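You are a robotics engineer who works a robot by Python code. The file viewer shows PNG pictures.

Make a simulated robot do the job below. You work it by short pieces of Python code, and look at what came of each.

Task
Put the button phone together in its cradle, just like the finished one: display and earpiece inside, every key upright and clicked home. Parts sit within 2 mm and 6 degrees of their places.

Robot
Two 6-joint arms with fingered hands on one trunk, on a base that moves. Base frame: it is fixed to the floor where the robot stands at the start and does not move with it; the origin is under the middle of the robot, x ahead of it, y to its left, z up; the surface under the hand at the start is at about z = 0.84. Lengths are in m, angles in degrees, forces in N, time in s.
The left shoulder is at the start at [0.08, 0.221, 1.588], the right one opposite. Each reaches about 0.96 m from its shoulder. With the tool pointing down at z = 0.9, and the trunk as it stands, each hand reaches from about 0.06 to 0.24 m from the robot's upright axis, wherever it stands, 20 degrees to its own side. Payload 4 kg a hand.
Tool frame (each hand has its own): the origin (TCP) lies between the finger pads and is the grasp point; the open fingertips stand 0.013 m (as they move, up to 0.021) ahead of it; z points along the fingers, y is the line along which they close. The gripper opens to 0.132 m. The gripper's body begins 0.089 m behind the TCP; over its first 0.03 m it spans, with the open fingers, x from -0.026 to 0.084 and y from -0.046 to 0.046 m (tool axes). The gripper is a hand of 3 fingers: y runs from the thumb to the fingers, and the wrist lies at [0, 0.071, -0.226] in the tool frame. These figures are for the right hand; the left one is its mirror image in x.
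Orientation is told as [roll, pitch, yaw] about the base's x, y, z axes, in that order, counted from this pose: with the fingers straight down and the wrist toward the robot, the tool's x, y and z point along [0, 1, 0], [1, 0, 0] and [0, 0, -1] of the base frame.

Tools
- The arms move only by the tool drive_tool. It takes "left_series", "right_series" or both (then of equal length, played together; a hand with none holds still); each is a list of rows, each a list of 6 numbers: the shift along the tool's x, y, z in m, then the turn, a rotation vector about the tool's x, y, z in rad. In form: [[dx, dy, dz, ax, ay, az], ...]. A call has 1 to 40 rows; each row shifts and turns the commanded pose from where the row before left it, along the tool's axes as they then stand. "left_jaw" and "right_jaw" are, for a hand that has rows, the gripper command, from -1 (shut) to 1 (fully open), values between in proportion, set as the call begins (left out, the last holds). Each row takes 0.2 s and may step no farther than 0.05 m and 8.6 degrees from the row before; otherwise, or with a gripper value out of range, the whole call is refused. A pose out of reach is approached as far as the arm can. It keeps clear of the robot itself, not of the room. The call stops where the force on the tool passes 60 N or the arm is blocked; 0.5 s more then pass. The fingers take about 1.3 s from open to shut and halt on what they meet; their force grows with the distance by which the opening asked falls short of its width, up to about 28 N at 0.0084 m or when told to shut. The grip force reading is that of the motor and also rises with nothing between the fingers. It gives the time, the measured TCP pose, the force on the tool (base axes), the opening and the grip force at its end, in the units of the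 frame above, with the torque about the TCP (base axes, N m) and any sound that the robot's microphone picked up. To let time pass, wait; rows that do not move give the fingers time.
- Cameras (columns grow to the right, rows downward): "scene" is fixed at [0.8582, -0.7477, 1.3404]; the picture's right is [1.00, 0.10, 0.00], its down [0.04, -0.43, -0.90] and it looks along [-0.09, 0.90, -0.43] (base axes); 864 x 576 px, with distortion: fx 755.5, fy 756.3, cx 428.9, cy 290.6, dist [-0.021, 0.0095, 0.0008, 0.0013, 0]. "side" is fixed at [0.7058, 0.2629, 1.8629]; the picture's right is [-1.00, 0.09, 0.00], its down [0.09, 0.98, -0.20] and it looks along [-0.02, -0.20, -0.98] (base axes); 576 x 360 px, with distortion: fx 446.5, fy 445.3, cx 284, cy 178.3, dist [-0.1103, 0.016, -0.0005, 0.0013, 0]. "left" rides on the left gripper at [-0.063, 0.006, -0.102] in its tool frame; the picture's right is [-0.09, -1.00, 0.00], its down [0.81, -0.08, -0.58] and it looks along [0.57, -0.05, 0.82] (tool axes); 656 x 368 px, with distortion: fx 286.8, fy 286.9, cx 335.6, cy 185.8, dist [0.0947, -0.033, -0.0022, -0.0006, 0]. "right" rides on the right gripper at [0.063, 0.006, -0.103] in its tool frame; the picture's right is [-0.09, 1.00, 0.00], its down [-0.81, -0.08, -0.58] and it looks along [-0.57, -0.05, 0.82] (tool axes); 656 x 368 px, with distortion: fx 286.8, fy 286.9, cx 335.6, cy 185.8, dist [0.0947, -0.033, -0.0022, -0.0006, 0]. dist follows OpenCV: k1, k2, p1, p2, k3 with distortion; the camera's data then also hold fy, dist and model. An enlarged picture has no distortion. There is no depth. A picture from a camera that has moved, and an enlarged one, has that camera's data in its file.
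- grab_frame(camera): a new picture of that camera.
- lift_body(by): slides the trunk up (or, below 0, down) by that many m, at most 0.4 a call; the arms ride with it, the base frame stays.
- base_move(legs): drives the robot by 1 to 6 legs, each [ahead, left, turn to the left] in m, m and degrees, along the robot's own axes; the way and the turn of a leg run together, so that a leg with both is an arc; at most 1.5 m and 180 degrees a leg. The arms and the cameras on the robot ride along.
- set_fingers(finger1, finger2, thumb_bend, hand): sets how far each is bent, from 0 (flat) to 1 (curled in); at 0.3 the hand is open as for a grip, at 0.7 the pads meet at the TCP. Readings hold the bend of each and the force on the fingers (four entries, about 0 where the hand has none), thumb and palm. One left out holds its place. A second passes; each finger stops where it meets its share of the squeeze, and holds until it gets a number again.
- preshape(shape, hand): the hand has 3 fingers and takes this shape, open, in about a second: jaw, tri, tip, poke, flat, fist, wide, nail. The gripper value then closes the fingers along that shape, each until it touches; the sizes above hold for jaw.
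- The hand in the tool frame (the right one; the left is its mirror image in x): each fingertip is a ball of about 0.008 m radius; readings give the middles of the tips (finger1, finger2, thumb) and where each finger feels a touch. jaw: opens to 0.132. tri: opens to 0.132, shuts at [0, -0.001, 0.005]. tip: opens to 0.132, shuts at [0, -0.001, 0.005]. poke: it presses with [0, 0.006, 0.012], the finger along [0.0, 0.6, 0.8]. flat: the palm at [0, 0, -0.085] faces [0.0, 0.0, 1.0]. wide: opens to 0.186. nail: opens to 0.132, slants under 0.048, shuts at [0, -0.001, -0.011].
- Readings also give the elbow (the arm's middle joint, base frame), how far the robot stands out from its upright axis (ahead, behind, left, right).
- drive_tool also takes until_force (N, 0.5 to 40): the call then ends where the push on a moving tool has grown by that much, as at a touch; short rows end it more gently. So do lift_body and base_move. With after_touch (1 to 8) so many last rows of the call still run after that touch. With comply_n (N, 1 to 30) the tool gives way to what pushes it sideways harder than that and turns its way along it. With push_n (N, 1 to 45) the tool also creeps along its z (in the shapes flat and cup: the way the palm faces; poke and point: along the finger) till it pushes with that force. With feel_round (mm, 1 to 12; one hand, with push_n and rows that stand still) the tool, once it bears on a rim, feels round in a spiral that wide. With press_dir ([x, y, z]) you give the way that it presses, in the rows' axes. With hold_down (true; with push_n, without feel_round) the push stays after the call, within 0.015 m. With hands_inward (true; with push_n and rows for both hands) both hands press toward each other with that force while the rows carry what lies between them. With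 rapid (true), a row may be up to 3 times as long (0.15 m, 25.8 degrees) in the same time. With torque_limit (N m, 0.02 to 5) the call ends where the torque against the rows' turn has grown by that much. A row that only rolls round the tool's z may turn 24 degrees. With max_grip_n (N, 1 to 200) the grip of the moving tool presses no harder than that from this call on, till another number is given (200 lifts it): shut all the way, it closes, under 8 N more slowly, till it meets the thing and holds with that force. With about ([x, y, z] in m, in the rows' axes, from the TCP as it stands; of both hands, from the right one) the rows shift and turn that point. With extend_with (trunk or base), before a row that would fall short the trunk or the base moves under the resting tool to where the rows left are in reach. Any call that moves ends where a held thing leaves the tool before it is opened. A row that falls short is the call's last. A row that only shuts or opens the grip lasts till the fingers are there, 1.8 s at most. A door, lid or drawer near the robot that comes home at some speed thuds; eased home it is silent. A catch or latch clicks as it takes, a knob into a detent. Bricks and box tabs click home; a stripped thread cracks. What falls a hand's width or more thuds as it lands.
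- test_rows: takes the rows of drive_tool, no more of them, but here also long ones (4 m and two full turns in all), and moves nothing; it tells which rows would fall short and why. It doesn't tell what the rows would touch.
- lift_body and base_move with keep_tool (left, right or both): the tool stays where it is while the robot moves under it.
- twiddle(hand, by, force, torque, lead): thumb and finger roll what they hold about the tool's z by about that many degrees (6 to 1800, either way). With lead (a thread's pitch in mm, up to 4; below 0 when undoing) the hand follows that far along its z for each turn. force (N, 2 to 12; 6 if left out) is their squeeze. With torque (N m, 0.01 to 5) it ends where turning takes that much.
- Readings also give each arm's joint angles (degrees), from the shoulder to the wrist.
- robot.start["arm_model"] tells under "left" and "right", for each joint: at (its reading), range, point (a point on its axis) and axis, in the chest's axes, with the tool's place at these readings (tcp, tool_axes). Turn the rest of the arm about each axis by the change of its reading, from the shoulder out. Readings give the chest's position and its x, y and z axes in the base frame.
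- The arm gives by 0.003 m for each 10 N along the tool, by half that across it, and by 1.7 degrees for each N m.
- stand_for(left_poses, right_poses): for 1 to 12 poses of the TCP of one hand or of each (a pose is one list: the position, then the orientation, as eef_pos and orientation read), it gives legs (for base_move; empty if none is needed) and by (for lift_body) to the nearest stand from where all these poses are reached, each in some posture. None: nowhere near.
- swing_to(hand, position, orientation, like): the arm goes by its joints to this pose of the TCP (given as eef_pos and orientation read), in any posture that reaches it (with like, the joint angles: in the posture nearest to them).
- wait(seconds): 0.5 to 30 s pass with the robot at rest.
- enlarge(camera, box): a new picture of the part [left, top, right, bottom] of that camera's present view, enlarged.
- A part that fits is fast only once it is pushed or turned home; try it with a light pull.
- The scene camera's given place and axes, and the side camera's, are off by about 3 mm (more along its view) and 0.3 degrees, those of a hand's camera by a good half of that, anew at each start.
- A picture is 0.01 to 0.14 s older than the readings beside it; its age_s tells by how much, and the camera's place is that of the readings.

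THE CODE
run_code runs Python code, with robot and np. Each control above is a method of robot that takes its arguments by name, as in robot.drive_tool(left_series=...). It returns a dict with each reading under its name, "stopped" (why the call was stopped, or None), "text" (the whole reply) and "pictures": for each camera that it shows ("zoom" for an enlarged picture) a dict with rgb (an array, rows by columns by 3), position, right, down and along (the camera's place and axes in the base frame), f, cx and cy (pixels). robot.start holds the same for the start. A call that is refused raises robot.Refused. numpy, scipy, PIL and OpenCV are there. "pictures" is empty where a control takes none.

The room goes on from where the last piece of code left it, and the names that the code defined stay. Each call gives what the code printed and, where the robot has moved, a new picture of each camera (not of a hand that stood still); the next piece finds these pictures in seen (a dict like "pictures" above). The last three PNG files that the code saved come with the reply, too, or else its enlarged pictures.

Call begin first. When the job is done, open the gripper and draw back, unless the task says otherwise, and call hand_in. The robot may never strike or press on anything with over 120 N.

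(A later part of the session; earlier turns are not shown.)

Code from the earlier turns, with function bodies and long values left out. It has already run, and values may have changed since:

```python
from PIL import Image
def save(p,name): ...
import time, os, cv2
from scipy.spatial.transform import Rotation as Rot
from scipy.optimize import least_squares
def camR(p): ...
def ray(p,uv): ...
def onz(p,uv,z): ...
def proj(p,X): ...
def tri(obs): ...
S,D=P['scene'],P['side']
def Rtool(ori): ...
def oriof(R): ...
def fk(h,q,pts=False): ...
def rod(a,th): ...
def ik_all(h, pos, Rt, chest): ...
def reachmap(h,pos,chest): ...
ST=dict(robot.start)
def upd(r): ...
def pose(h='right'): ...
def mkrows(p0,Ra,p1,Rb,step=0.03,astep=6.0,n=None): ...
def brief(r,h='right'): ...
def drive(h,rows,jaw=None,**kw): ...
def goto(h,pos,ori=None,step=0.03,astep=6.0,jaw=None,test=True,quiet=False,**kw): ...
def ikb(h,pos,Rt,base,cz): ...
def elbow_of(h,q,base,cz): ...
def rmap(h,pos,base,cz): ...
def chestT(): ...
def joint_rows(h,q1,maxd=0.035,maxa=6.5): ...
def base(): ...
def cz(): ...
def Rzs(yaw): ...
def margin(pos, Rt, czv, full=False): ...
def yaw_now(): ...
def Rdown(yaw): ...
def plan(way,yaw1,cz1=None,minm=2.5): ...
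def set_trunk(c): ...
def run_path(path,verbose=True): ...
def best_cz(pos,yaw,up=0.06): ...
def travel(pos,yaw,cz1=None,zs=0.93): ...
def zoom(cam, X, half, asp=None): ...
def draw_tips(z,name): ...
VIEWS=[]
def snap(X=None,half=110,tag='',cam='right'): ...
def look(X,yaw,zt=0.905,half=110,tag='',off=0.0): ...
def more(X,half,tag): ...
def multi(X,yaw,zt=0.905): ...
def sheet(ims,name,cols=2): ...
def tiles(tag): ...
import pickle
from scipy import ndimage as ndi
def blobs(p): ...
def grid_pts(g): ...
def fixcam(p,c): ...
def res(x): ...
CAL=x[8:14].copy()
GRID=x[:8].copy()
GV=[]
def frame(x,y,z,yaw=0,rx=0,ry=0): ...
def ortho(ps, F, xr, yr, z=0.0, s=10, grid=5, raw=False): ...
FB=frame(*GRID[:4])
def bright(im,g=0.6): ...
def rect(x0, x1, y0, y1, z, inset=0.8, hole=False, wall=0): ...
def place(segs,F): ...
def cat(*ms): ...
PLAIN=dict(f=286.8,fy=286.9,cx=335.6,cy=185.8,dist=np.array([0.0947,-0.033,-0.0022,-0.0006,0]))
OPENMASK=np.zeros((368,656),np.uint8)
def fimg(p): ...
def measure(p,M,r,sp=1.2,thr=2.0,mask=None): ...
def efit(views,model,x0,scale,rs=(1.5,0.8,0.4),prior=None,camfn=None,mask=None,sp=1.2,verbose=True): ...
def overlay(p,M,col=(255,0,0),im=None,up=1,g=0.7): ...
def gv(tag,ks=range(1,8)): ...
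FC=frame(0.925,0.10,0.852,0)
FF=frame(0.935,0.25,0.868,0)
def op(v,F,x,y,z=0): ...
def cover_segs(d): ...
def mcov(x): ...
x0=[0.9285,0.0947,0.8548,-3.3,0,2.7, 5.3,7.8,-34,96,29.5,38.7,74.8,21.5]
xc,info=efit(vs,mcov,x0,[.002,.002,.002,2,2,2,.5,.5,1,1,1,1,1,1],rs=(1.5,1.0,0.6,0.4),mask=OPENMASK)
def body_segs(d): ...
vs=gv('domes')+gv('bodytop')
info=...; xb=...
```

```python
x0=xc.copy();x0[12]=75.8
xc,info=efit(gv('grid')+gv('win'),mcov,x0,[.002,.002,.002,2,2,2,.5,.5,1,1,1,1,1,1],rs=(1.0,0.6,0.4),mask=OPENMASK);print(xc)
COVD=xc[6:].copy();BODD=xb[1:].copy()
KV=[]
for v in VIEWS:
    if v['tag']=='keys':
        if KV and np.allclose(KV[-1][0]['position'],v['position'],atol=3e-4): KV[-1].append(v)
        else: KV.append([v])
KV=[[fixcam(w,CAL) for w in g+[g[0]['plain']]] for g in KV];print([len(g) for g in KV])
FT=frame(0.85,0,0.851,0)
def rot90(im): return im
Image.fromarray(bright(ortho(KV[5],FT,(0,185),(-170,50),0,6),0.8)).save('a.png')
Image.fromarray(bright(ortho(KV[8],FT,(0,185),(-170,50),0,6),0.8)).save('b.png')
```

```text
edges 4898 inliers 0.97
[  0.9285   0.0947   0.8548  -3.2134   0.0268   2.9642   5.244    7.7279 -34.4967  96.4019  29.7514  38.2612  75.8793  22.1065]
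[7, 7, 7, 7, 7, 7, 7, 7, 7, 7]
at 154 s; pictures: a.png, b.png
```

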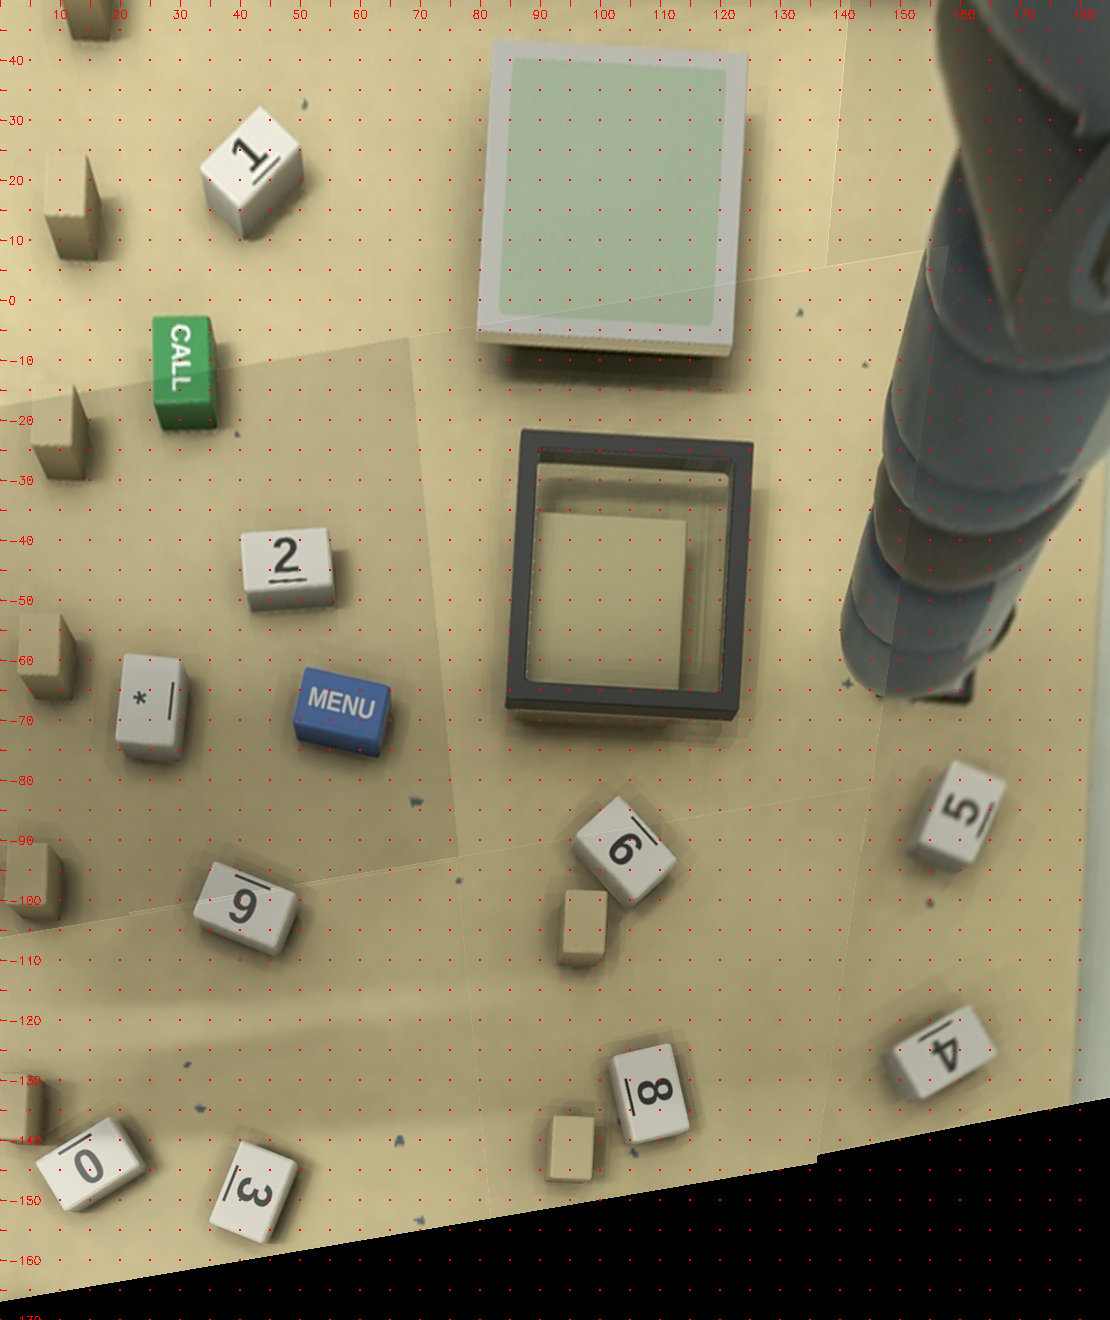

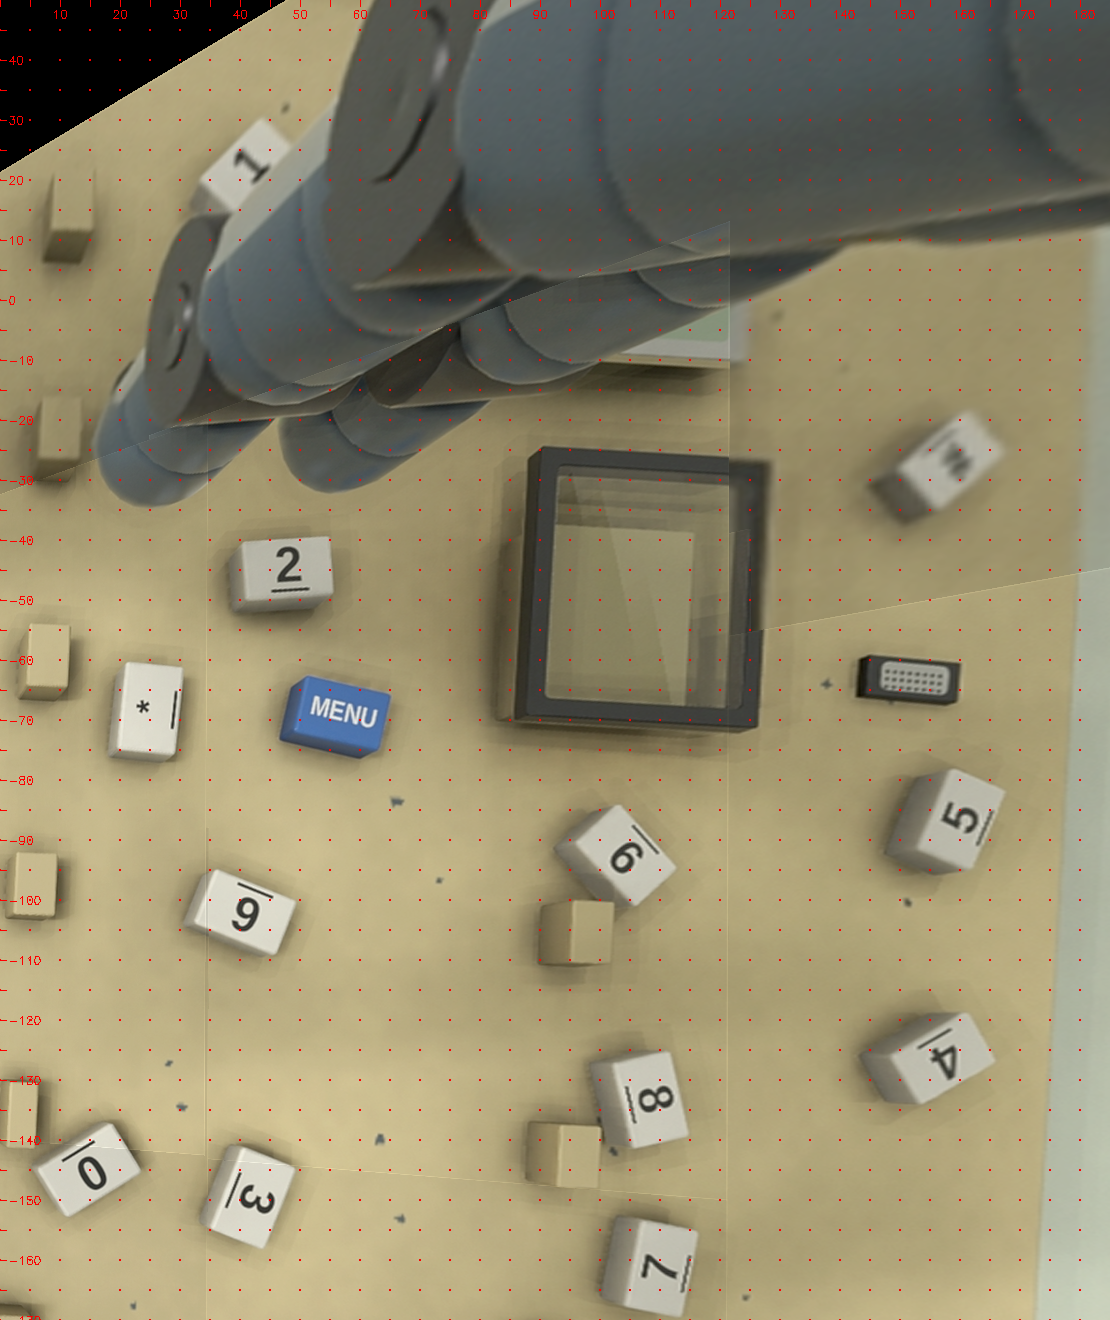

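```python
_measure0=measure
def measure(p,M,r,sp=1.2,thr=2.0,mask=None):
    A,B,N,Wl=M
    bottom=Wl[:,2]>1e-9
    vis=((p['position']-(A+B)/2)*N).sum(1)>0
    uv=proj(p,(A+B)/2);H,W=p['rgb'].shape[:2];dep=((A+B)/2-p['position'])@np.array(p['along'])
    Lp=np.linalg.norm(B-A,axis=1)*p['f']/np.maximum(dep,0.02)
    keep=np.where((~bottom|vis)&(dep>0.03)&(uv[:,0]>-Lp)&(uv[:,0]<W+Lp)&(uv[:,1]>-Lp)&(uv[:,1]<H+Lp))[0]
    if len(keep)==0: return None
    m=_measure0(p,(A[keep],B[keep],N[keep],Wl[keep]),r,sp,thr,mask)
    if m is not None: m['si']=keep[m['si']]
    return m
def box_segs(hx,hy,h,inset=1.0,bottom=True,top=0.0):
    s=rect(-hx+top,hx-top,-hy+top,hy-top,0,inset,False,h)
    if bottom: s+=rect(-hx,hx,-hy,hy,-h,inset,False,-h)
    return s
K0={'1':(41.8,24,133),'CALL':(30.3,-10,0),'2':(47.7,-43.5,93),'MENU':(57,-67.5,78),'*':(25.3,-67.3,176),'6':(41,-102,-108),'9':(104,-92,-137),'5':(160,-86,155),'4':(157.5,-125.5,-58),'8':(108.7,-132.5,13),'7':(110,-161,170),'3':(42.5,-149,-20),'0':(15,-144.5,-60),'#':(159,-27,-48)}
KN=list(K0)
def mkeys(x):
    hx,hy,zt,h=x[:4];sg=box_segs(hx,hy,h,bottom=False)
    return cat(*[place(sg,frame(x[4+3*i],x[5+3*i],zt,x[6+3*i])) for i in range(len(KN))])
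xk=np.r_[4.8,7.3,0.851,5.5,np.ravel([[0.85+K0[k][0]/1000,K0[k][1]/1000,K0[k][2]] for k in KN])]
MC=mcov(xc)
def camfit(g,M,rs=(2,1.2,0.6,0.4),sc=(8e-4,2.5e-3),mask=OPENMASK,verbose=False):
    vs=[w for w in g if 'dist' not in w or w['dist'] is None] or g
    e,info=efit(vs,lambda x:M,np.zeros(6),[sc[0]]*3+[sc[1]]*3,rs=rs,camfn=lambda v,x,k:fixcam(v,x),mask=mask,verbose=verbose)
    f=fixcam(g[0],e)
    for w in g:
        for a in('position','right','down','along'): w[a]=f[a]
    return e,info
t=time.time()
for it in range(3):
    M=cat(mkeys(xk),MC)
    for g in KV:
        e,info=camfit(g,M,rs=(2,1.2,0.6) if it==0 else (0.8,0.4));print((e*1000).round(2),info['n'],round(info['inl'],2))
    xk,info=efit([w for g in KV for w in g[1:6]],mkeys,xk,[.5,.5,.002,.5]+[.002,.002,4]*len(KN),rs=(1.0,0.5),mask=OPENMASK,sp=2.0);print(xk[:4],time.time()-t)
KEY={k:xk[4+3*i:7+3*i].copy() for i,k in enumerate(KN)};print(KEY)
sheet([overlay(w,mkeys(xk)) for w in (KV[5][1],KV[5][2],KV[8][0],KV[9][0],KV[4][0],KV[1][0])],'a.png')
```

```text
[-1.69  1.73 -2.43  4.75  8.    3.5 ] 1193 0.74
[ 0.63  2.75 -0.67  8.12 -2.32 -5.65] 501 0.46
[ -2.56  -1.19  -1.36 -14.54  13.12   0.98] 590 0.4
[  3.27   2.55  -0.48   7.4  -13.21   0.49] 837 0.58
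[ 1.39  1.47 -0.97  3.46 -5.24  1.65] 1197 0.7
[ 1.19 -0.58 -0.09 -1.85 -8.18 -0.1 ] 1237 0.52
[-1.76  2.62 -2.35 15.4   8.79 -3.34] 751 0.6
[ -4.74  -2.64   0.62 -15.03  23.53  -3.27] 431 0.32
[ 0.69  1.13 -0.17  4.97 -0.32 -1.61] 727 0.45
[ 0.68  0.76 -1.8   9.06 -3.85 -2.72] 545 0.52
edges 2037 inliers 0.60
[4.8448 7.3754 0.851  5.5   ] 22.0034658908844
[ 0.14  0.01 -0.    0.3  -0.72 -0.62] 1199 0.83
[ 0.07 -0.02 -0.06 -0.08 -0.4   0.95] 499 0.71
[ 1.05  0.5   0.06  2.21 -5.89 -2.1 ] 618 0.71
[ 0.28 -0.12  0.21 -0.45 -1.19 -0.03] 886 0.72
[-0.42  0.25  0.19  0.46  1.44 -0.12] 1210 0.78
[ 0.01 -0.1  -0.   -0.37 -0.05  0.1 ] 1273 0.73
[ 0.01  0.15  0.06  0.76  0.26 -0.37] 729 0.73
[-0.17 -0.5   0.02 -3.13  0.86 -0.13] 409 0.67
[-0.11  1.   -0.68  5.29  0.99  0.35] 750 0.75
[-0.25 -0.57  0.07 -2.96  1.29  3.09] 556 0.87
edges 2048 inliers 0.67
[4.868 7.378 0.851 5.5  ] 37.91443848609924
[ 0.07  0.    0.05  0.08 -0.42 -0.28] 1203 0.83
[-0.01 -0.28  0.03 -1.43 -0.01  0.6 ] 496 0.75
[ 0.54  1.79  0.01  8.84 -2.82 -0.68] 618 0.79
[ 0.1  -0.16  0.15 -0.68 -0.39  0.14] 877 0.73
[-0.04  0.03  0.01  0.07  0.13 -0.08] 1196 0.8
[ 0.02  0.03 -0.    0.17 -0.17 -0.16] 1274 0.78
[ 0.02  0.05  0.05  0.13 -0.03 -0.2 ] 729 0.74
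[ 0.74 -0.69 -0.25 -4.21 -4.41 -0.73] 411 0.69
[-0.04  0.03 -0.15  0.18  0.26 -0.21] 746 0.81
[-0.06 -0.02  0.01 -0.18  0.23  0.67] 563 0.92
edges 2050 inliers 0.72
[4.8744 7.3818 0.8509 5.5   ] 58.22170901298523
{'1': array([  0.8923,   0.0245, 135.6533]), 'CALL': array([ 0.8805, -0.01  ,  1.805 ]), '2': array([ 0.898 , -0.0434, 94.2656]), 'MENU': array([ 0.9072, -0.0675, 77.831 ]), '*': array([  0.8751,  -0.0668, 174.1864]), '6': array([   0.891 ,   -0.1011, -110.665 ]), '9': array([   0.9546,   -0.0915, -137.5673]), '5': array([  1.0102,  -0.0859, 157.0926]), '4': array([  1.0073,  -0.1257, -59.279 ]), '8': array([ 0.9586, -0.1325, 13.0971]), '7': array([  0.9604,  -0.1607, 168.6856]), '3': array([  0.8926,  -0.1491, -21.5922]), '0': array([  0.865 ,  -0.1446, -57.7596]), '#': array([  1.0091,  -0.027 , -45.9758])}
at 154 s; pictures: a.png
```

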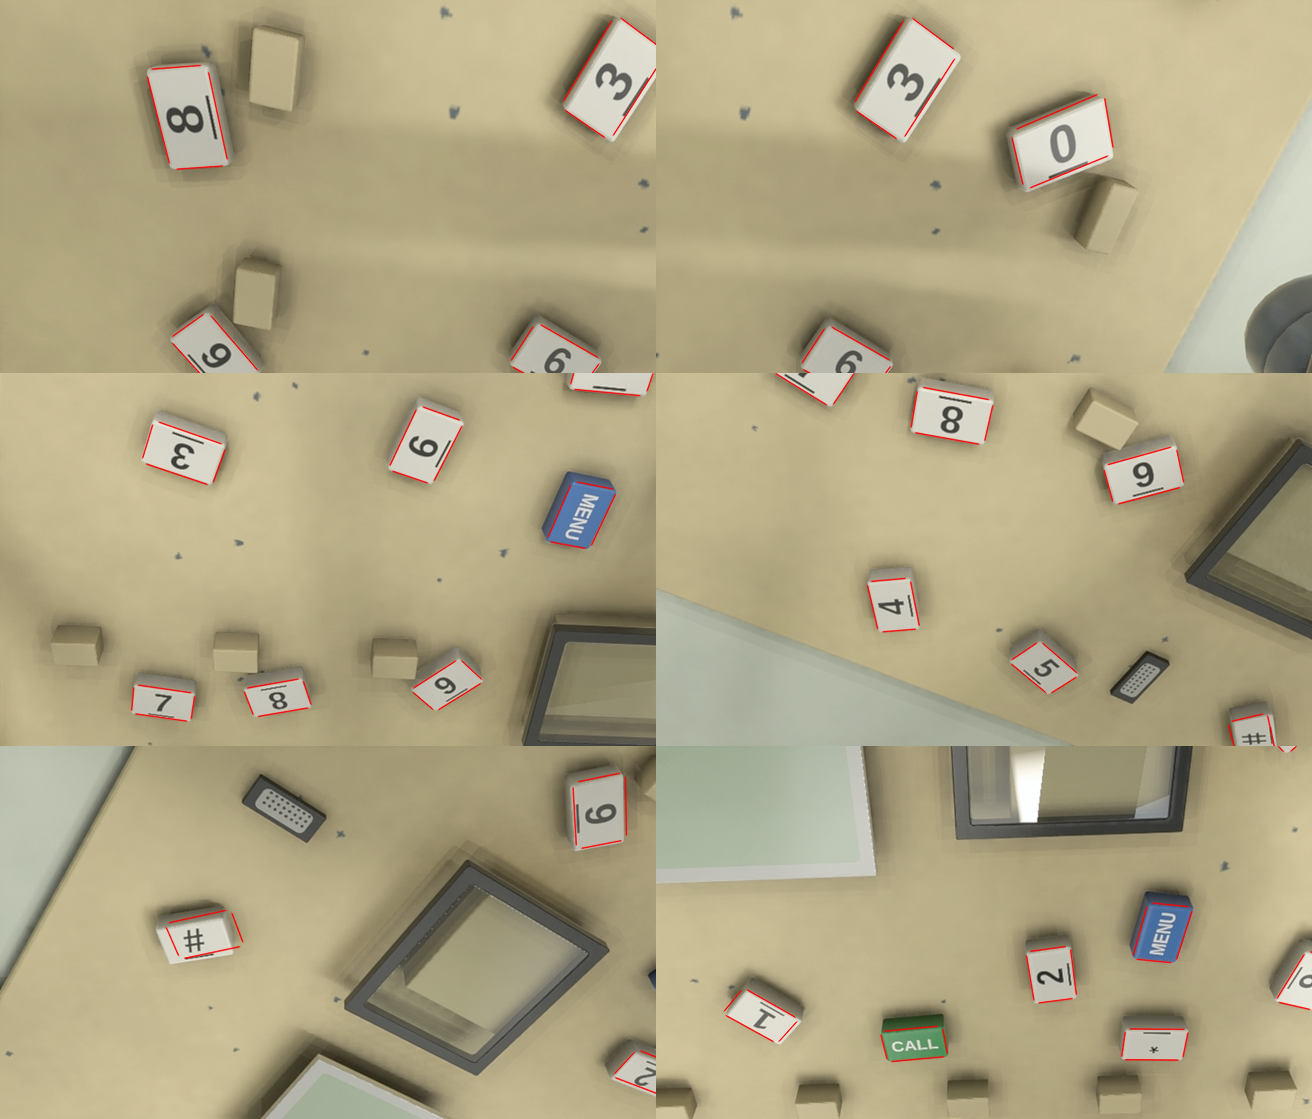

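```python
ZT=0.8455
def specks(p,z=None):
    z=ZT if z is None else z
    im=cv2.GaussianBlur(p['rgb'].astype(np.float32),(0,0),0.8)+1
    ppm=p['f']/170.;k=int(ppm*5)|1;k=min(max(k,7),41)
    bg=cv2.medianBlur(p['rgb'],k).astype(np.float32)+1
    tan=(bg[...,2]/bg[...,0]<0.74)&(bg[...,1]/bg[...,0]>0.8)&(bg[...,1]/bg[...,0]<1.0)&(bg[...,0]>70)
    d=1-im[...,0]/bg[...,0]
    m=(d>0.13);lab,n=ndi.label(m);out=[]
    for i,sl in enumerate(ndi.find_objects(lab)):
        h,w=sl[0].stop-sl[0].start,sl[1].stop-sl[1].start
        if max(h,w)>3.6*ppm or h*w<4: continue
        pad=int(ppm*0.8)+2;y0,y1,x0,x1=sl[0].start-pad,sl[0].stop+pad,sl[1].start-pad,sl[1].stop+pad
        if y0<0 or x0<0 or y1>m.shape[0] or x1>m.shape[1]: continue
        P_=im[y0:y1,x0:x1];ring=np.concatenate([P_[0],P_[-1],P_[:,0],P_[:,-1]])
        if not tan[y0:y1,x0:x1].all() or (ring[:,2]/ring[:,0]).max()>0.78 or ring[:,0].std()/ring[:,0].mean()>0.07: continue
        mm=lab[y0:y1,x0:x1]==i+1;dd=d[y0:y1,x0:x1]
        j=np.unravel_index(np.argmax(dd*mm),dd.shape)
        if dd[j]<0.2 or P_[j][2]/P_[j][0]<(ring[:,2]/ring[:,0]).mean()+0.08: continue
        wgt=np.clip(dd-0.3*dd[j],0,None)*ndi.binary_dilation(mm);yy,xx=np.mgrid[y0:y1,x0:x1]
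        out.append(((xx*wgt).sum()/wgt.sum(),(yy*wgt).sum()/wgt.sum()))
    return out
# reset key views to reported poses
KV=[]
for v in VIEWS:
    if v['tag']=='keys':
        if KV and np.allclose(KV[-1][0]['position'],v['position'],atol=3e-4): KV[-1].append(v)
        else: KV.append([v])
KV=[[fixcam(w,CAL) for w in g+[g[0]['plain']]] for g in KV]
AG=[g for g in GV]+KV
OB=[]
for gi,g in enumerate(AG):
    for w in g[:-1]:
        for uv in specks(w):
            X=onz(w,uv,ZT)
            if 0.83<X[0]<1.05: OB.append((gi,w,np.array(uv),X))
print(len(OB),np.bincount([o[0] for o in OB]))
im=np.full((1500,700,3),255,np.uint8)
for gi,w,uv,X in OB:
    c=cv2.applyColorMap(np.uint8([[gi*14]]),cv2.COLORMAP_HSV)[0,0].tolist()
    cv2.circle(im,(int((X[0]-0.83)*3000),int((0.29-X[1])*3000)),2,c,-1)
Image.fromarray(im).save('a.png')
```

```text
172 [ 0  2  0  2  2  1  2  4 15 13 22 14 15 19 12  8 25 16]
at 154 s; pictures: a.png
```

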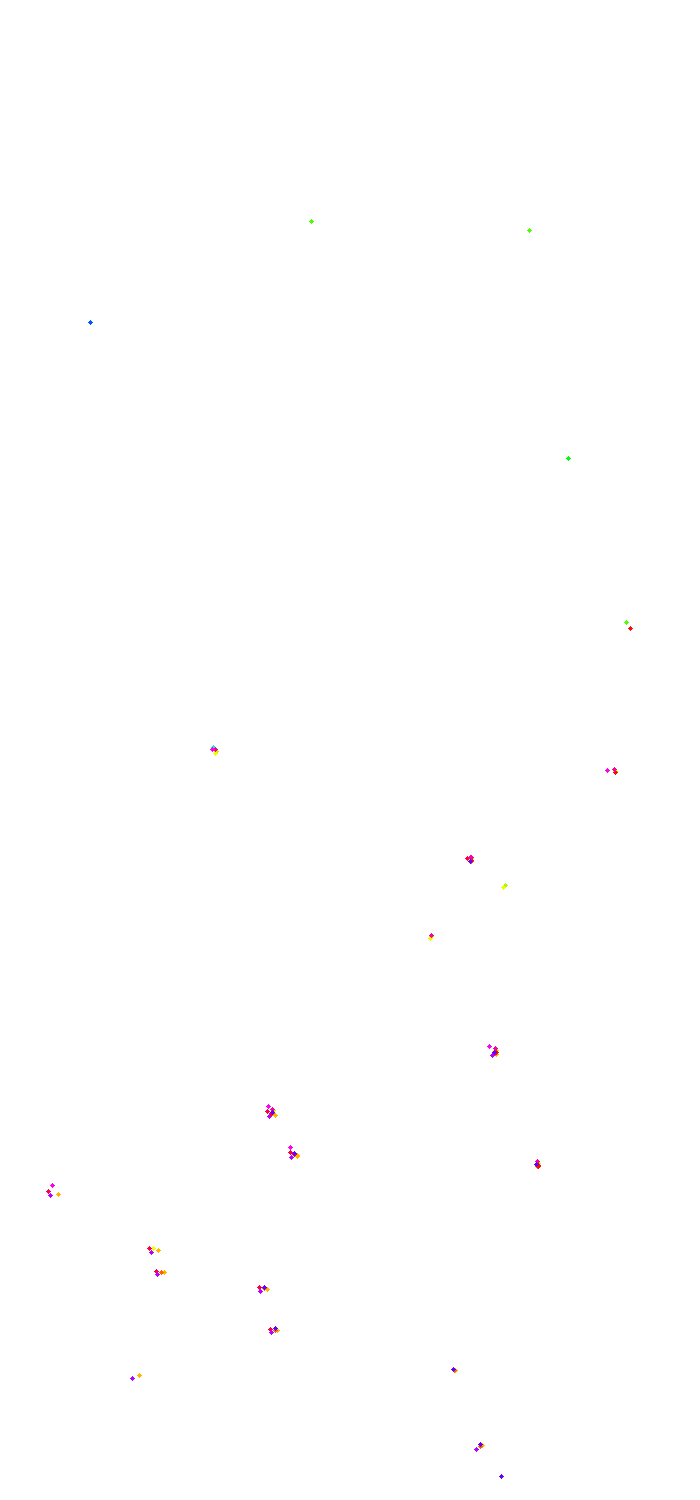

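```python
from scipy.cluster.hierarchy import fclusterdata
XY=np.array([o[3][:2] for o in OB]);lab=fclusterdata(XY,0.003,'distance')-1;nL=lab.max()+1
L0=np.array([XY[lab==i].mean(0) for i in range(nL)]);nG=len(GV)
def res(x):
    e=x[:6*len(KV)].reshape(-1,6);L=x[6*len(KV):].reshape(-1,2);o=[]
    for (gi,w,uv,X),l in zip(OB,lab):
        q=w if gi<nG else fixcam(w,e[gi-nG])
        o.append((proj(q,[L[l,0],L[l,1],ZT])[0]-uv)/(0.4 if gi>=nG else 0.8))
    o=np.concatenate(o);o=np.sign(o)*2*np.sqrt(np.log1p((o/2)**2))
    return np.r_[o,(e/np.array([8e-4]*3+[2.5e-3]*3)).ravel()]
from scipy.sparse import lil_matrix
n=6*len(KV);J=lil_matrix((2*len(OB)+n,n+2*nL))
for k,((gi,w,uv,X),l) in enumerate(zip(OB,lab)):
    if gi>=nG:J[2*k:2*k+2,6*(gi-nG):6*(gi-nG)+6]=1
    J[2*k:2*k+2,n+2*l:n+2*l+2]=1
for i in range(n):J[2*len(OB)+i,i]=1
s=least_squares(res,np.r_[np.zeros(n),L0.ravel()],x_scale=1e-3,jac_sparsity=J,tr_options=dict(atol=1e-10,btol=1e-10,maxiter=2000),max_nfev=80)
print(np.sqrt(np.mean(s.fun[:2*len(OB)]**2)));E=s.x[:n].reshape(-1,6);print((E*1000).round(2))
LM=np.c_[s.x[n:].reshape(-1,2),np.full(nL,ZT)]
for g,e in zip(KV,E):
    f=fixcam(g[0],e)
    for w in g:
        for a in('position','right','down','along'): w[a]=f[a]
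def best_views(X,n=6,groups=None):
    out=[]
    for g in (groups or KV):
        q=g[-1];u=proj(q,X)[0]
        if not(15<u[0]<640 and 12<u[1]<355) or OPENMASK[max(0,int(u[1])-14):int(u[1])+14,max(0,int(u[0])-14):int(u[0])+14].any(): continue
        c=[w for w in g[:-1] if 45<proj(w,X)[0][0]<611 and 40<proj(w,X)[0][1]<333]
        if c: out.append(max(c,key=lambda w:w['f']))
    return out
ims=[]
for k in KN:
    vs=best_views(np.r_[KEY[k][:2],0.851])
    F=frame(KEY[k][0],KEY[k][1],0.851,KEY[k][2]-90)
    o=[ortho(v,F,(-11,11),(-9,9),0,8,raw=True) for v in vs]
    im=np.median(np.array(o),0).astype(np.uint8) if o else np.zeros((144,176,3),np.uint8)
    im=bright(im,0.8);cv2.putText(im,'%s (%d)'%(k,len(vs)),(2,12),0,0.45,(255,0,0));cv2.rectangle(im,(88-59,72-39),(88+59,72+39),(255,0,0));ims.append(im)
sheet(ims,'a.png',5)
```

```text
0.20331992212087688
[[-0.27  0.58 -0.34 -0.55 -0.57 -0.37]
 [-0.92  0.63 -0.64  1.07 -0.64 -1.61]
 [-1.04  1.38 -0.79  0.14 -1.44 -0.04]
 [-0.58  0.96 -0.24  0.52 -0.62 -0.53]
 [ 0.03  0.58  0.82 -2.06 -1.11 -1.18]
 [-1.1   0.27  0.46 -0.18 -0.55 -0.38]
 [ 0.11 -0.07 -0.99  0.97  0.11 -0.41]
 [-0.32  0.29 -1.77 -1.25 -0.84 -1.37]
 [ 1.9   0.47 -0.12 -0.52  0.45 -0.49]
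 [ 0.53  0.1  -1.06 -0.56  0.51  0.39]]
at 154 s; pictures: a.png
```

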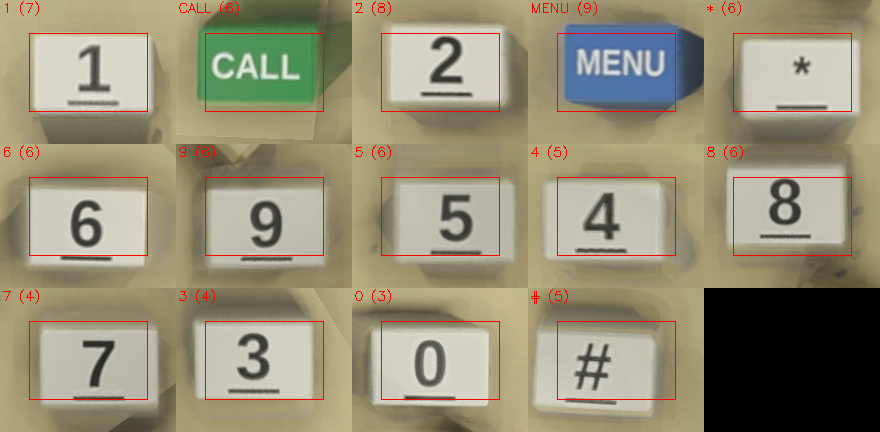

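```python
offs={'1':(0.5,-0.2),'CALL':(-0.9,1.1),'2':(1.2,1.1),'MENU':(0.7,1.2),'*':(1.0,-0.9),'6':(-0.3,-1.3),'9':(0.3,-1.3),'5':(1.0,-0.8),'4':(-1.5,-0.5),'8':(-0.7,1.3),'7':(1.0,-0.9),'3':(-1.2,0.2),'0':(-1.2,-0.8),'#':(-2.6,-1.3)}
def key_segs(hx=4.9,hy=7.4,h=5.5,bottom=False): return box_segs(hx,hy,h,1.2,bottom)
KEY2={}
for k in KN:
    F=frame(KEY[k][0],KEY[k][1],0.851,KEY[k][2]-90);c=F[0]+F[1]@np.r_[offs[k],0]/1000
    vs=best_views(c)
    x,info=efit(vs,lambda x:place(key_segs(x[4],x[5]),frame(*x[:4])),[c[0],c[1],0.851,KEY[k][2]-(3 if k=='#' else 0),4.9,7.4],[.001,.001,.001,3,.3,.3],rs=(0.5,0.35),sp=0.7,verbose=False)
    KEY2[k]=x[:4];print(k,(x[:3]*1000).round(2),x[3:].round(2),info['n'],round(info['inl'],2))
sheet([bright(ortho(KV[k],frame(0.85,0,0.854,0),(70,170),(-80,50),0,6),0.7) for k in (0,4)],'a.png',2)
sheet([bright(ortho(KV[k],frame(0.85,0,0.854,0),(70,170),(-80,50),0,6),0.7) for k in (6,5)],'b.png',2)
```

```text
1 [892.62  24.97 850.63] [135.32   4.92   7.36] 351 0.96
CALL [881.37  -9.03 850.91] [1.74 4.62 7.47] 245 0.8
2 [898.65 -42.18 850.54] [94.09  4.89  7.36] 351 0.98
MENU [907.9  -66.43 850.59] [77.43  4.79  7.25] 467 0.88
* [876.08 -65.99 851.08] [174.56   4.83   7.37] 316 0.76
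6 [891.63 -99.85 850.54] [-111.65    4.89    7.37] 334 0.97
9 [955.53 -90.33 850.52] [-137.53    4.89    7.41] 307 0.93
5 [1011.4   -84.8   850.48] [156.77   4.91   7.9 ] 299 0.91
4 [1008.69 -124.38  850.48] [-59.68   4.92   7.4 ] 243 0.98
8 [ 959.71 -131.3   850.5 ] [13.14  4.9   7.41] 303 0.94
7 [ 961.45 -159.63  850.47] [168.9    4.89   7.4 ] 162 0.9
3 [ 892.94 -147.81  850.54] [-21.33   4.86   7.39] 206 0.97
0 [ 865.5  -143.16  850.53] [-58.08   4.86   7.37] 162 0.96
# [1010.27  -23.93  850.54] [-48.71   4.91   7.37] 270 0.95
at 154 s; pictures: a.png, b.png
```

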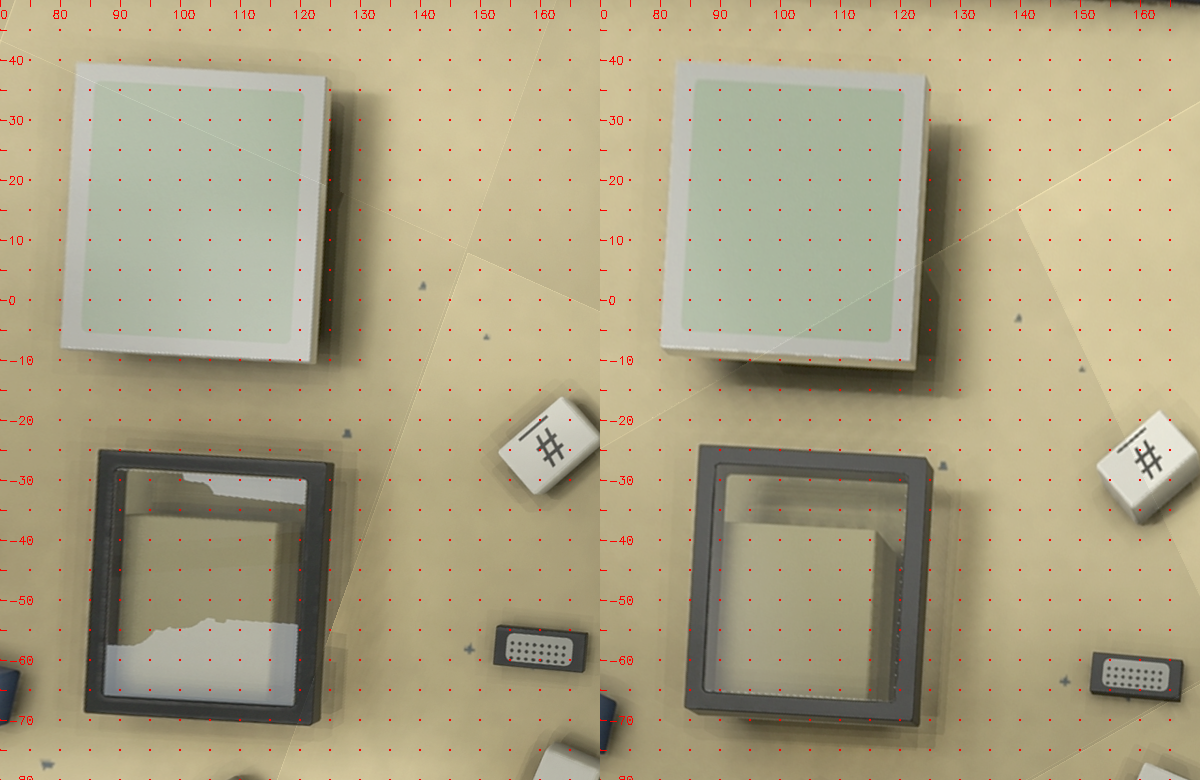

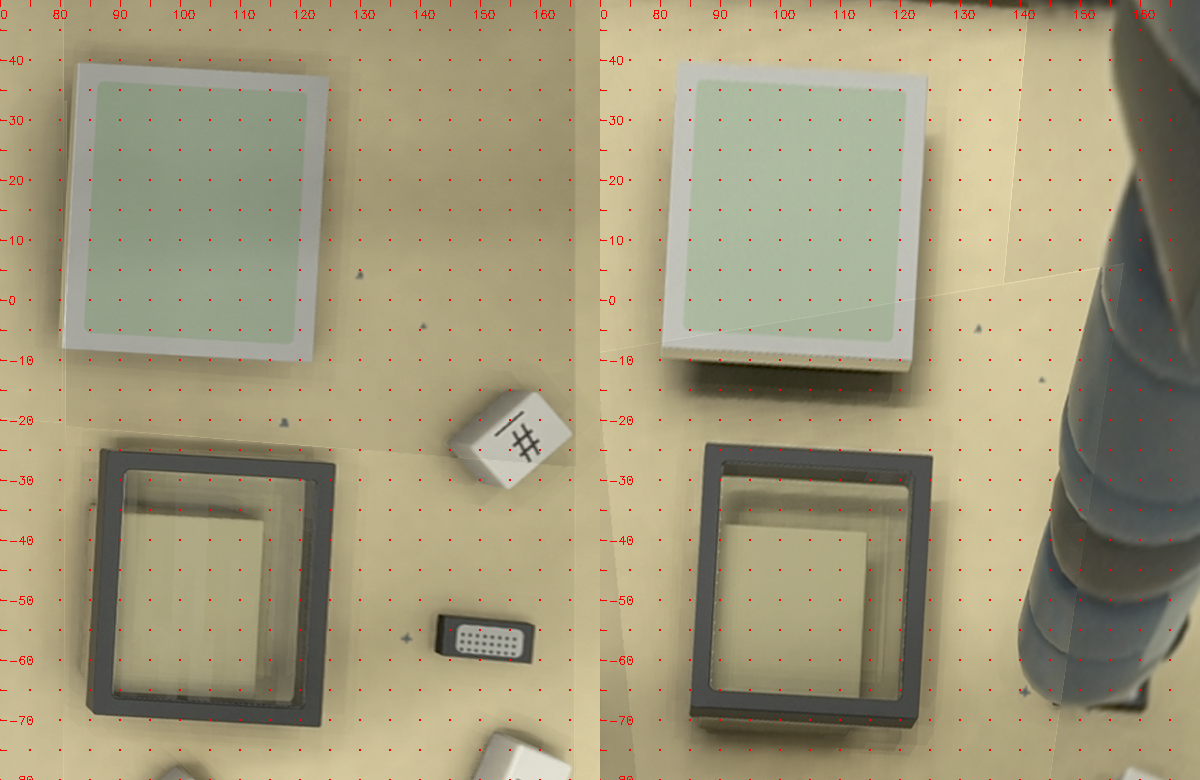

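```python
allk=[w for g in KV for w in g[:-1]]
def mdisp(x): return place(box_segs(x[4],x[5],x[6])+rect(-x[7],x[7],-x[8],x[8],0,2.0),frame(*x[:4]))
xd,info=efit(allk,mdisp,[0.9525,0.0148,0.8543,-3,21,23.7,2.2,17.5,21],[.001,.001,.001,2,.5,.5,1,.5,.5],rs=(0.8,0.5,0.35),mask=OPENMASK,sp=2);print('disp',xd[:3]*1000,xd[3:])
def mlens(x): return place(box_segs(x[4],x[5],x[6]),frame(*x[:4]))
xl,info=efit(allk,mlens,[0.9548,-0.0478,0.8546,-3,18.6,21.9,2.6],[.001,.001,.001,2,.5,.5,1],rs=(0.8,0.5,0.35),mask=OPENMASK,sp=2);print('lens',xl[:3]*1000,xl[3:])
F=frame(0.85,0,0.854,0);print(tri([op(KV[0],F,159.7,-58.2),op(KV[4],F,159.2,-62.3),op(KV[6],F,151.5,-56.8)]))
e0=tri([op(KV[0],F,159.7,-58.2),op(KV[4],F,159.2,-62.3),op(KV[6],F,151.5,-56.8)])[0]
def mear(x): return place(box_segs(x[4],x[5],x[6],0.7)+rect(-x[7],x[7],-x[8],x[8],0,1.0),frame(*x[:4]))
xe,info=efit(allk,mear,[*e0,87,3.4,7.6,2.0,2.5,5.7],[.001,.001,.001,2,.5,.5,1,.5,.5],rs=(0.6,0.4,0.3),mask=OPENMASK,sp=0.7);print('ear',xe[:3]*1000,xe[3:])
vs=gv('finkeys')
def mfin(x):
    s=[]
    for i in range(5):
        for j in range(3):
            cx,cy=(i-2)*12.5,(j-1)*17.47;s+=rect(cx-4.9,cx+4.9,cy-7.4,cy+7.4,0,1.2,False,3)
    return cat(place(s,frame(*x[:4])),place(rect(-34.5,96.4,-29.75,29.75,0,5,False,4)+rect(-34.5,96.4,-29.75,29.75,-x[5],5,False,-4)+rect(-34.3,96.2,-29.5,29.5,-x[6],5,False,-4),frame(x[0],x[1],x[4],x[3])))
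xf,info=efit(vs,mfin,[0.9374,0.258,0.8667,-3.2,0.8636,4.3,12],[.001,.001,.001,1,.001,1,2],rs=(0.8,0.5,0.35),mask=OPENMASK);print('fin',xf[:3]*1000,xf[3],xf[4]*1000,xf[5:])
sheet([overlay(KV[4][0],cat(mdisp(xd),mlens(xl),mear(xe))),overlay(KV[9][0],cat(mdisp(xd),mlens(xl),mear(xe))),overlay(vs[0],mfin(xf)),overlay(vs[4],mfin(xf))],'a.png')
```

```text
edges 2050 inliers 0.98
disp [952.3058  14.5824 854.34  ] [-3.2449 20.8115 23.8327  1.8311 17.4605 20.9545]
edges 1794 inliers 0.90
lens [954.9283 -47.6627 855.2479] [-3.2148 18.8619 21.8407  2.5708]
(array([ 1.0078, -0.0593,  0.8475]), [0.03, 0.07, 0.05])
edges 1155 inliers 0.98
ear [1007.7977  -59.3702  847.2975] [84.7916  3.3776  7.8394  1.6337  2.4814  5.7774]
edges 3444 inliers 0.89
fin [937.488  258.1022 866.4427] -3.2171643372883403 863.8930671518949 [ 4.6489 11.8137]
at 154 s; pictures: a.png
```

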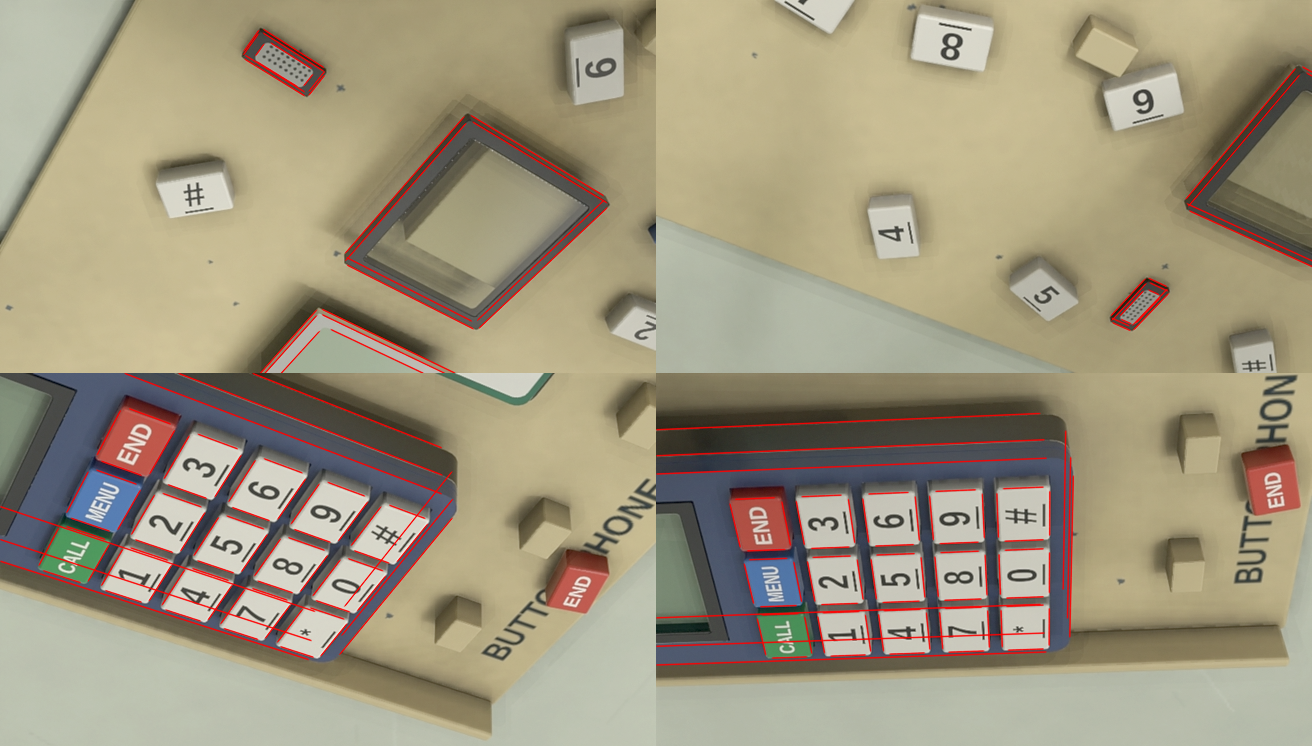

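```python
KEY=KEY2
pickle.dump(dict(KEY=KEY,xd=xd,xl=xl,xe=xe,xc=xc,GRID=GRID,CAL=CAL,LM=LM,BODD=BODD,COVD=COVD),open('state.pkl','wb'))
travel([0.78,-0.10,1.05],125,1.45)
p0,Ra=pose();T=np.array([0.76,-0.28,1.12]);d=np.array(S['position'])-T;d/=np.linalg.norm(d)
a=np.cross(d,[0,0,1.]);a/=np.linalg.norm(a);b=np.cross(d,a);c=[]
for t in range(0,360,15):
    xv=a*np.cos(np.radians(t))+b*np.sin(np.radians(t));Rb=np.array([xv,np.cross(d,xv),d]).T
    rv=Rot.from_matrix(Ra.T@Rb).as_rotvec()
    m=min(margin(p0+(T-p0)*s,Ra@Rot.from_rotvec(rv*s).as_matrix(),cz()) for s in np.linspace(0,1,30));c.append((m,t,Rb))
c.sort(key=lambda x:-x[0]);print([(round(float(x[0])),x[1]) for x in c[:6]]);Rb=c[0][2]
if c[0][0]>3:
    goto('right',T,Rb)
    upd(robot.preshape(shape='nail',hand='right'));r=drive('right',[[0]*6]*7,jaw=-0.8);print(r['right_fingertips'],r['right_opening'])
    p,R=pose();z=zoom('scene',p+R@[0,0,-0.005],72);draw_tips(z,'a.png');ZN=z;print(z['f'],np.linalg.norm(p-z['position']))
```

```text
['trunk 1.45', '11 rows'] [0.7789, -0.0995, 1.0512] [-0.3, 0.3, 124.8] [10.4, 15.5, 0.0, 112.6, -29.1, -97.3, -143.3]
[(18, 150), (17, 135), (12, 15), (11, 120), (8, 285), (7, 30)]
t=164.8 right [0.7599, -0.2781, 1.1185] [-132.1, -51.5, 47.4] F [0.2, 0.9, 0.0] open 0.1318 gf 0.1 stop: None
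[[0.0119, 0.0141, -0.0108], [-0.0109, 0.0139, -0.0111], [0.0001, -0.0154, -0.0121]] 0.0128
4525.0 0.5288093040028703
at 169 s; pictures: scene, right, left, side, a.png
```

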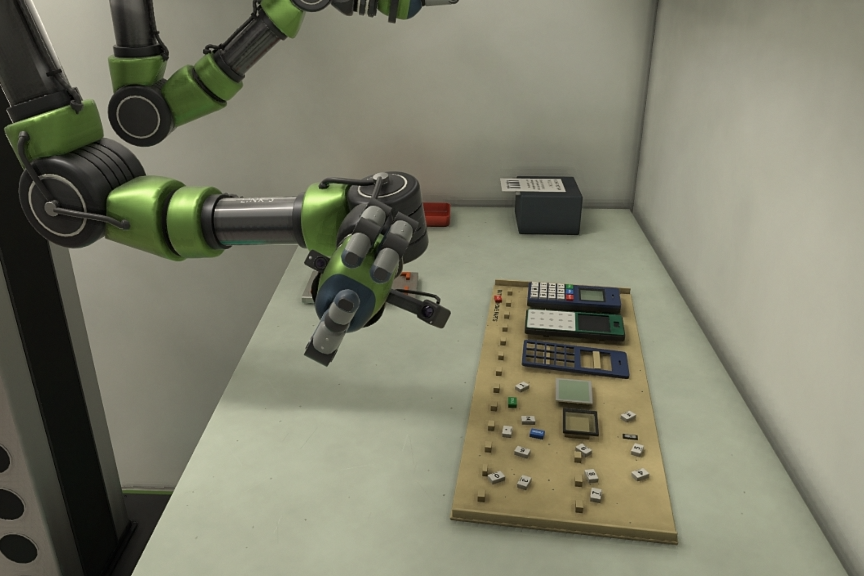

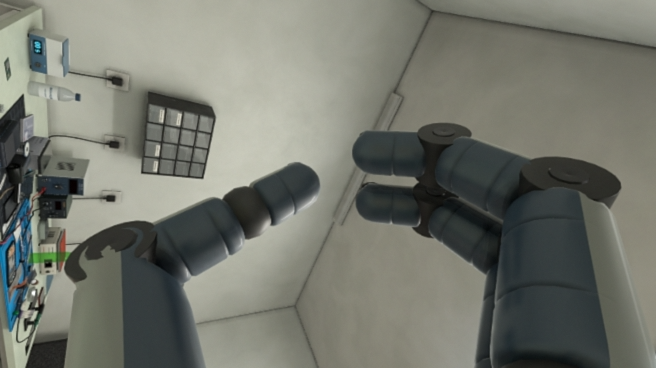

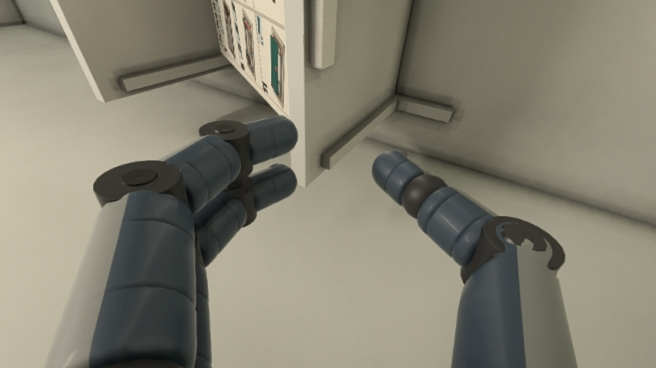

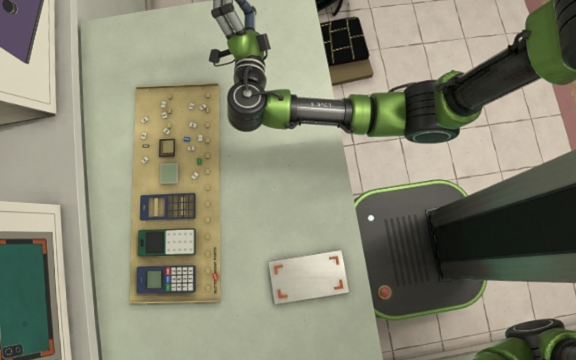

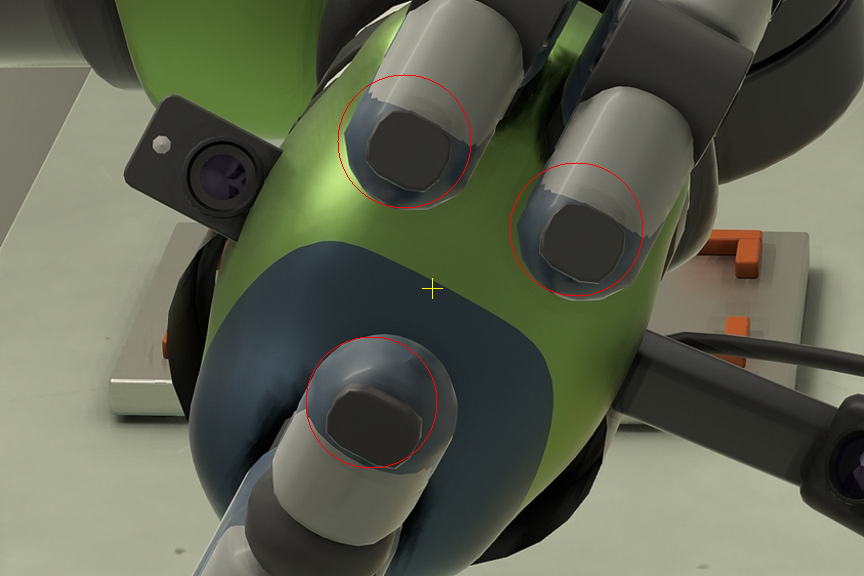

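```python
goto('right',[0.78,-0.10,1.05],[0,0,125])
travel([0.78,-0.12,1.0],188,1.5)
p0,Ra=pose();d=np.array(S['position'])-p0;d/=np.linalg.norm(d)
yv=np.cross([0,0,-1.],d);yv/=np.linalg.norm(yv);Rb=np.array([d,yv,np.cross(d,yv)]).T
goto('right',p0,Rb)
def jawv(w): return float(np.clip(w/0.066-1,-1,1))
SIDE={}
def sideview(name):
    p,R=pose();z=zoom('scene',p+R@[0,0,-0.015],72)
    F=(p,np.array([-R[:,1],-R[:,2],R[:,0]]).T)
    im=ortho(z,F,(-58,58),(-18,42),0,6);cv2.putText(im,name+' %.1f'%(ST['right_opening']*1000),(200,40),0,0.7,(255,255,0),2)
    for t in ST['right_fingertips']: cv2.drawMarker(im,(int((-t[1]*1000+58)*6),int((42+t[2]*1000)*6)),(255,255,0),0,10)
    SIDE[name]=im;print(name,ST['right_opening'],ST['right_fingertips'],ST['right_bend']);return im
ims=[]
for w in(0.047,0.042,0.037,0.02,0.010,0.004):
    drive('right',[[0]*6]*6,jaw=jawv(w));ims.append(sideview('nail%d'%(w*1000)))
sheet(ims,'a.png')
upd(robot.preshape(shape='jaw',hand='right'));ims=[]
for w in(0.064,0.058,0.040,0.008):
    drive('right',[[0]*6]*6,jaw=jawv(w));ims.append(sideview('jaw%d'%(w*1000)))
drive('right',[[0]*6]*6,jaw=1);upd(robot.preshape(shape='poke',hand='right'));drive('right',[[0]*6]*3);ims.append(sideview('poke'))
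upd(robot.preshape(shape='flat',hand='right'));drive('right',[[0]*6]*3);ims.append(sideview('flat'))
sheet(ims,'b.png')
upd(robot.preshape(shape='jaw',hand='right'));
```

```text
t=175.8 right [0.7823, -0.0997, 1.0506] [-0.2, 0.0, 125.0] F [1.4, 0.8, -0.8] open 0.0128 gf 0.0 stop: None
['trunk 1.58', '37 rows', 'trunk 1.50', '17 rows'] [0.7779, -0.119, 1.0002] [-0.4, 0.1, -171.9] [23.2, 8.1, 0.0, 103.1, 18.3, -75.4, 153.4]
t=193.8 right [0.7822, -0.1192, 0.9993] [28.6, -0.2, -172.5] F [0.7, -0.3, 0.0] open 0.0128 gf 0.1 stop: None
nail47 0.046 [[0.0125, 0.0308, -0.0107], [-0.0111, 0.0307, -0.0111], [0.0001, -0.0313, -0.0123]] [0.59, 0.59, 0.48]
nail42 0.0419 [[0.0121, 0.0292, -0.0109], [-0.0119, 0.0293, -0.0113], [0.0004, -0.0298, -0.0128]] [0.61, 0.61, 0.48]
nail37 0.036 [[0.0123, 0.0262, -0.0117], [-0.0122, 0.0263, -0.0117], [0.0001, -0.0284, -0.012]] [0.63, 0.63, 0.48]
nail20 0.02 [[0.0117, 0.0179, -0.0115], [-0.0107, 0.0185, -0.0112], [-0.0002, -0.0198, -0.0127]] [0.7, 0.7, 0.48]
nail10 0.0098 [[0.0124, 0.0132, -0.0113], [-0.0126, 0.0131, -0.0106], [0.0003, -0.0139, -0.0116]] [0.72, 0.72, 0.54]
nail4 0.0041 [[0.0122, 0.0098, -0.011], [-0.0127, 0.01, -0.0115], [0.0003, -0.0113, -0.0118]] [0.73, 0.73, 0.57]
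jaw64 0.0637 [[0.0121, 0.0402, 0.0051], [-0.0118, 0.0402, 0.005], [-0.0005, -0.0411, 0.0038]] [0.51, 0.51, 0.51]
jaw58 0.0576 [[0.0121, 0.0364, 0.005], [-0.0113, 0.0372, 0.0048], [-0.0003, -0.0383, 0.0041]] [0.53, 0.53, 0.52]
jaw40 0.0409 [[0.0114, 0.0282, 0.005], [-0.0113, 0.0283, 0.0044], [0.0006, -0.0283, 0.0035]] [0.58, 0.58, 0.58]
jaw8 0.0089 [[0.0119, 0.0123, 0.0046], [-0.0126, 0.012, 0.0054], [0.0002, -0.0132, 0.0041]] [0.68, 0.68, 0.67]
poke 0.0 [[0.0123, 0.0114, -0.0214], [-0.0116, 0.0131, -0.0227], [0.0001, 0.0257, -0.0143]] [0.75, 0.75, 0.77]
flat 0.0 [[0.0113, 0.0121, 0.0147], [-0.0117, 0.0119, 0.0153], [0.0003, 0.0204, 0.0032]] [0.63, 0.63, 0.03]
at 223 s; pictures: scene, right, left, side, a.png, b.png
```

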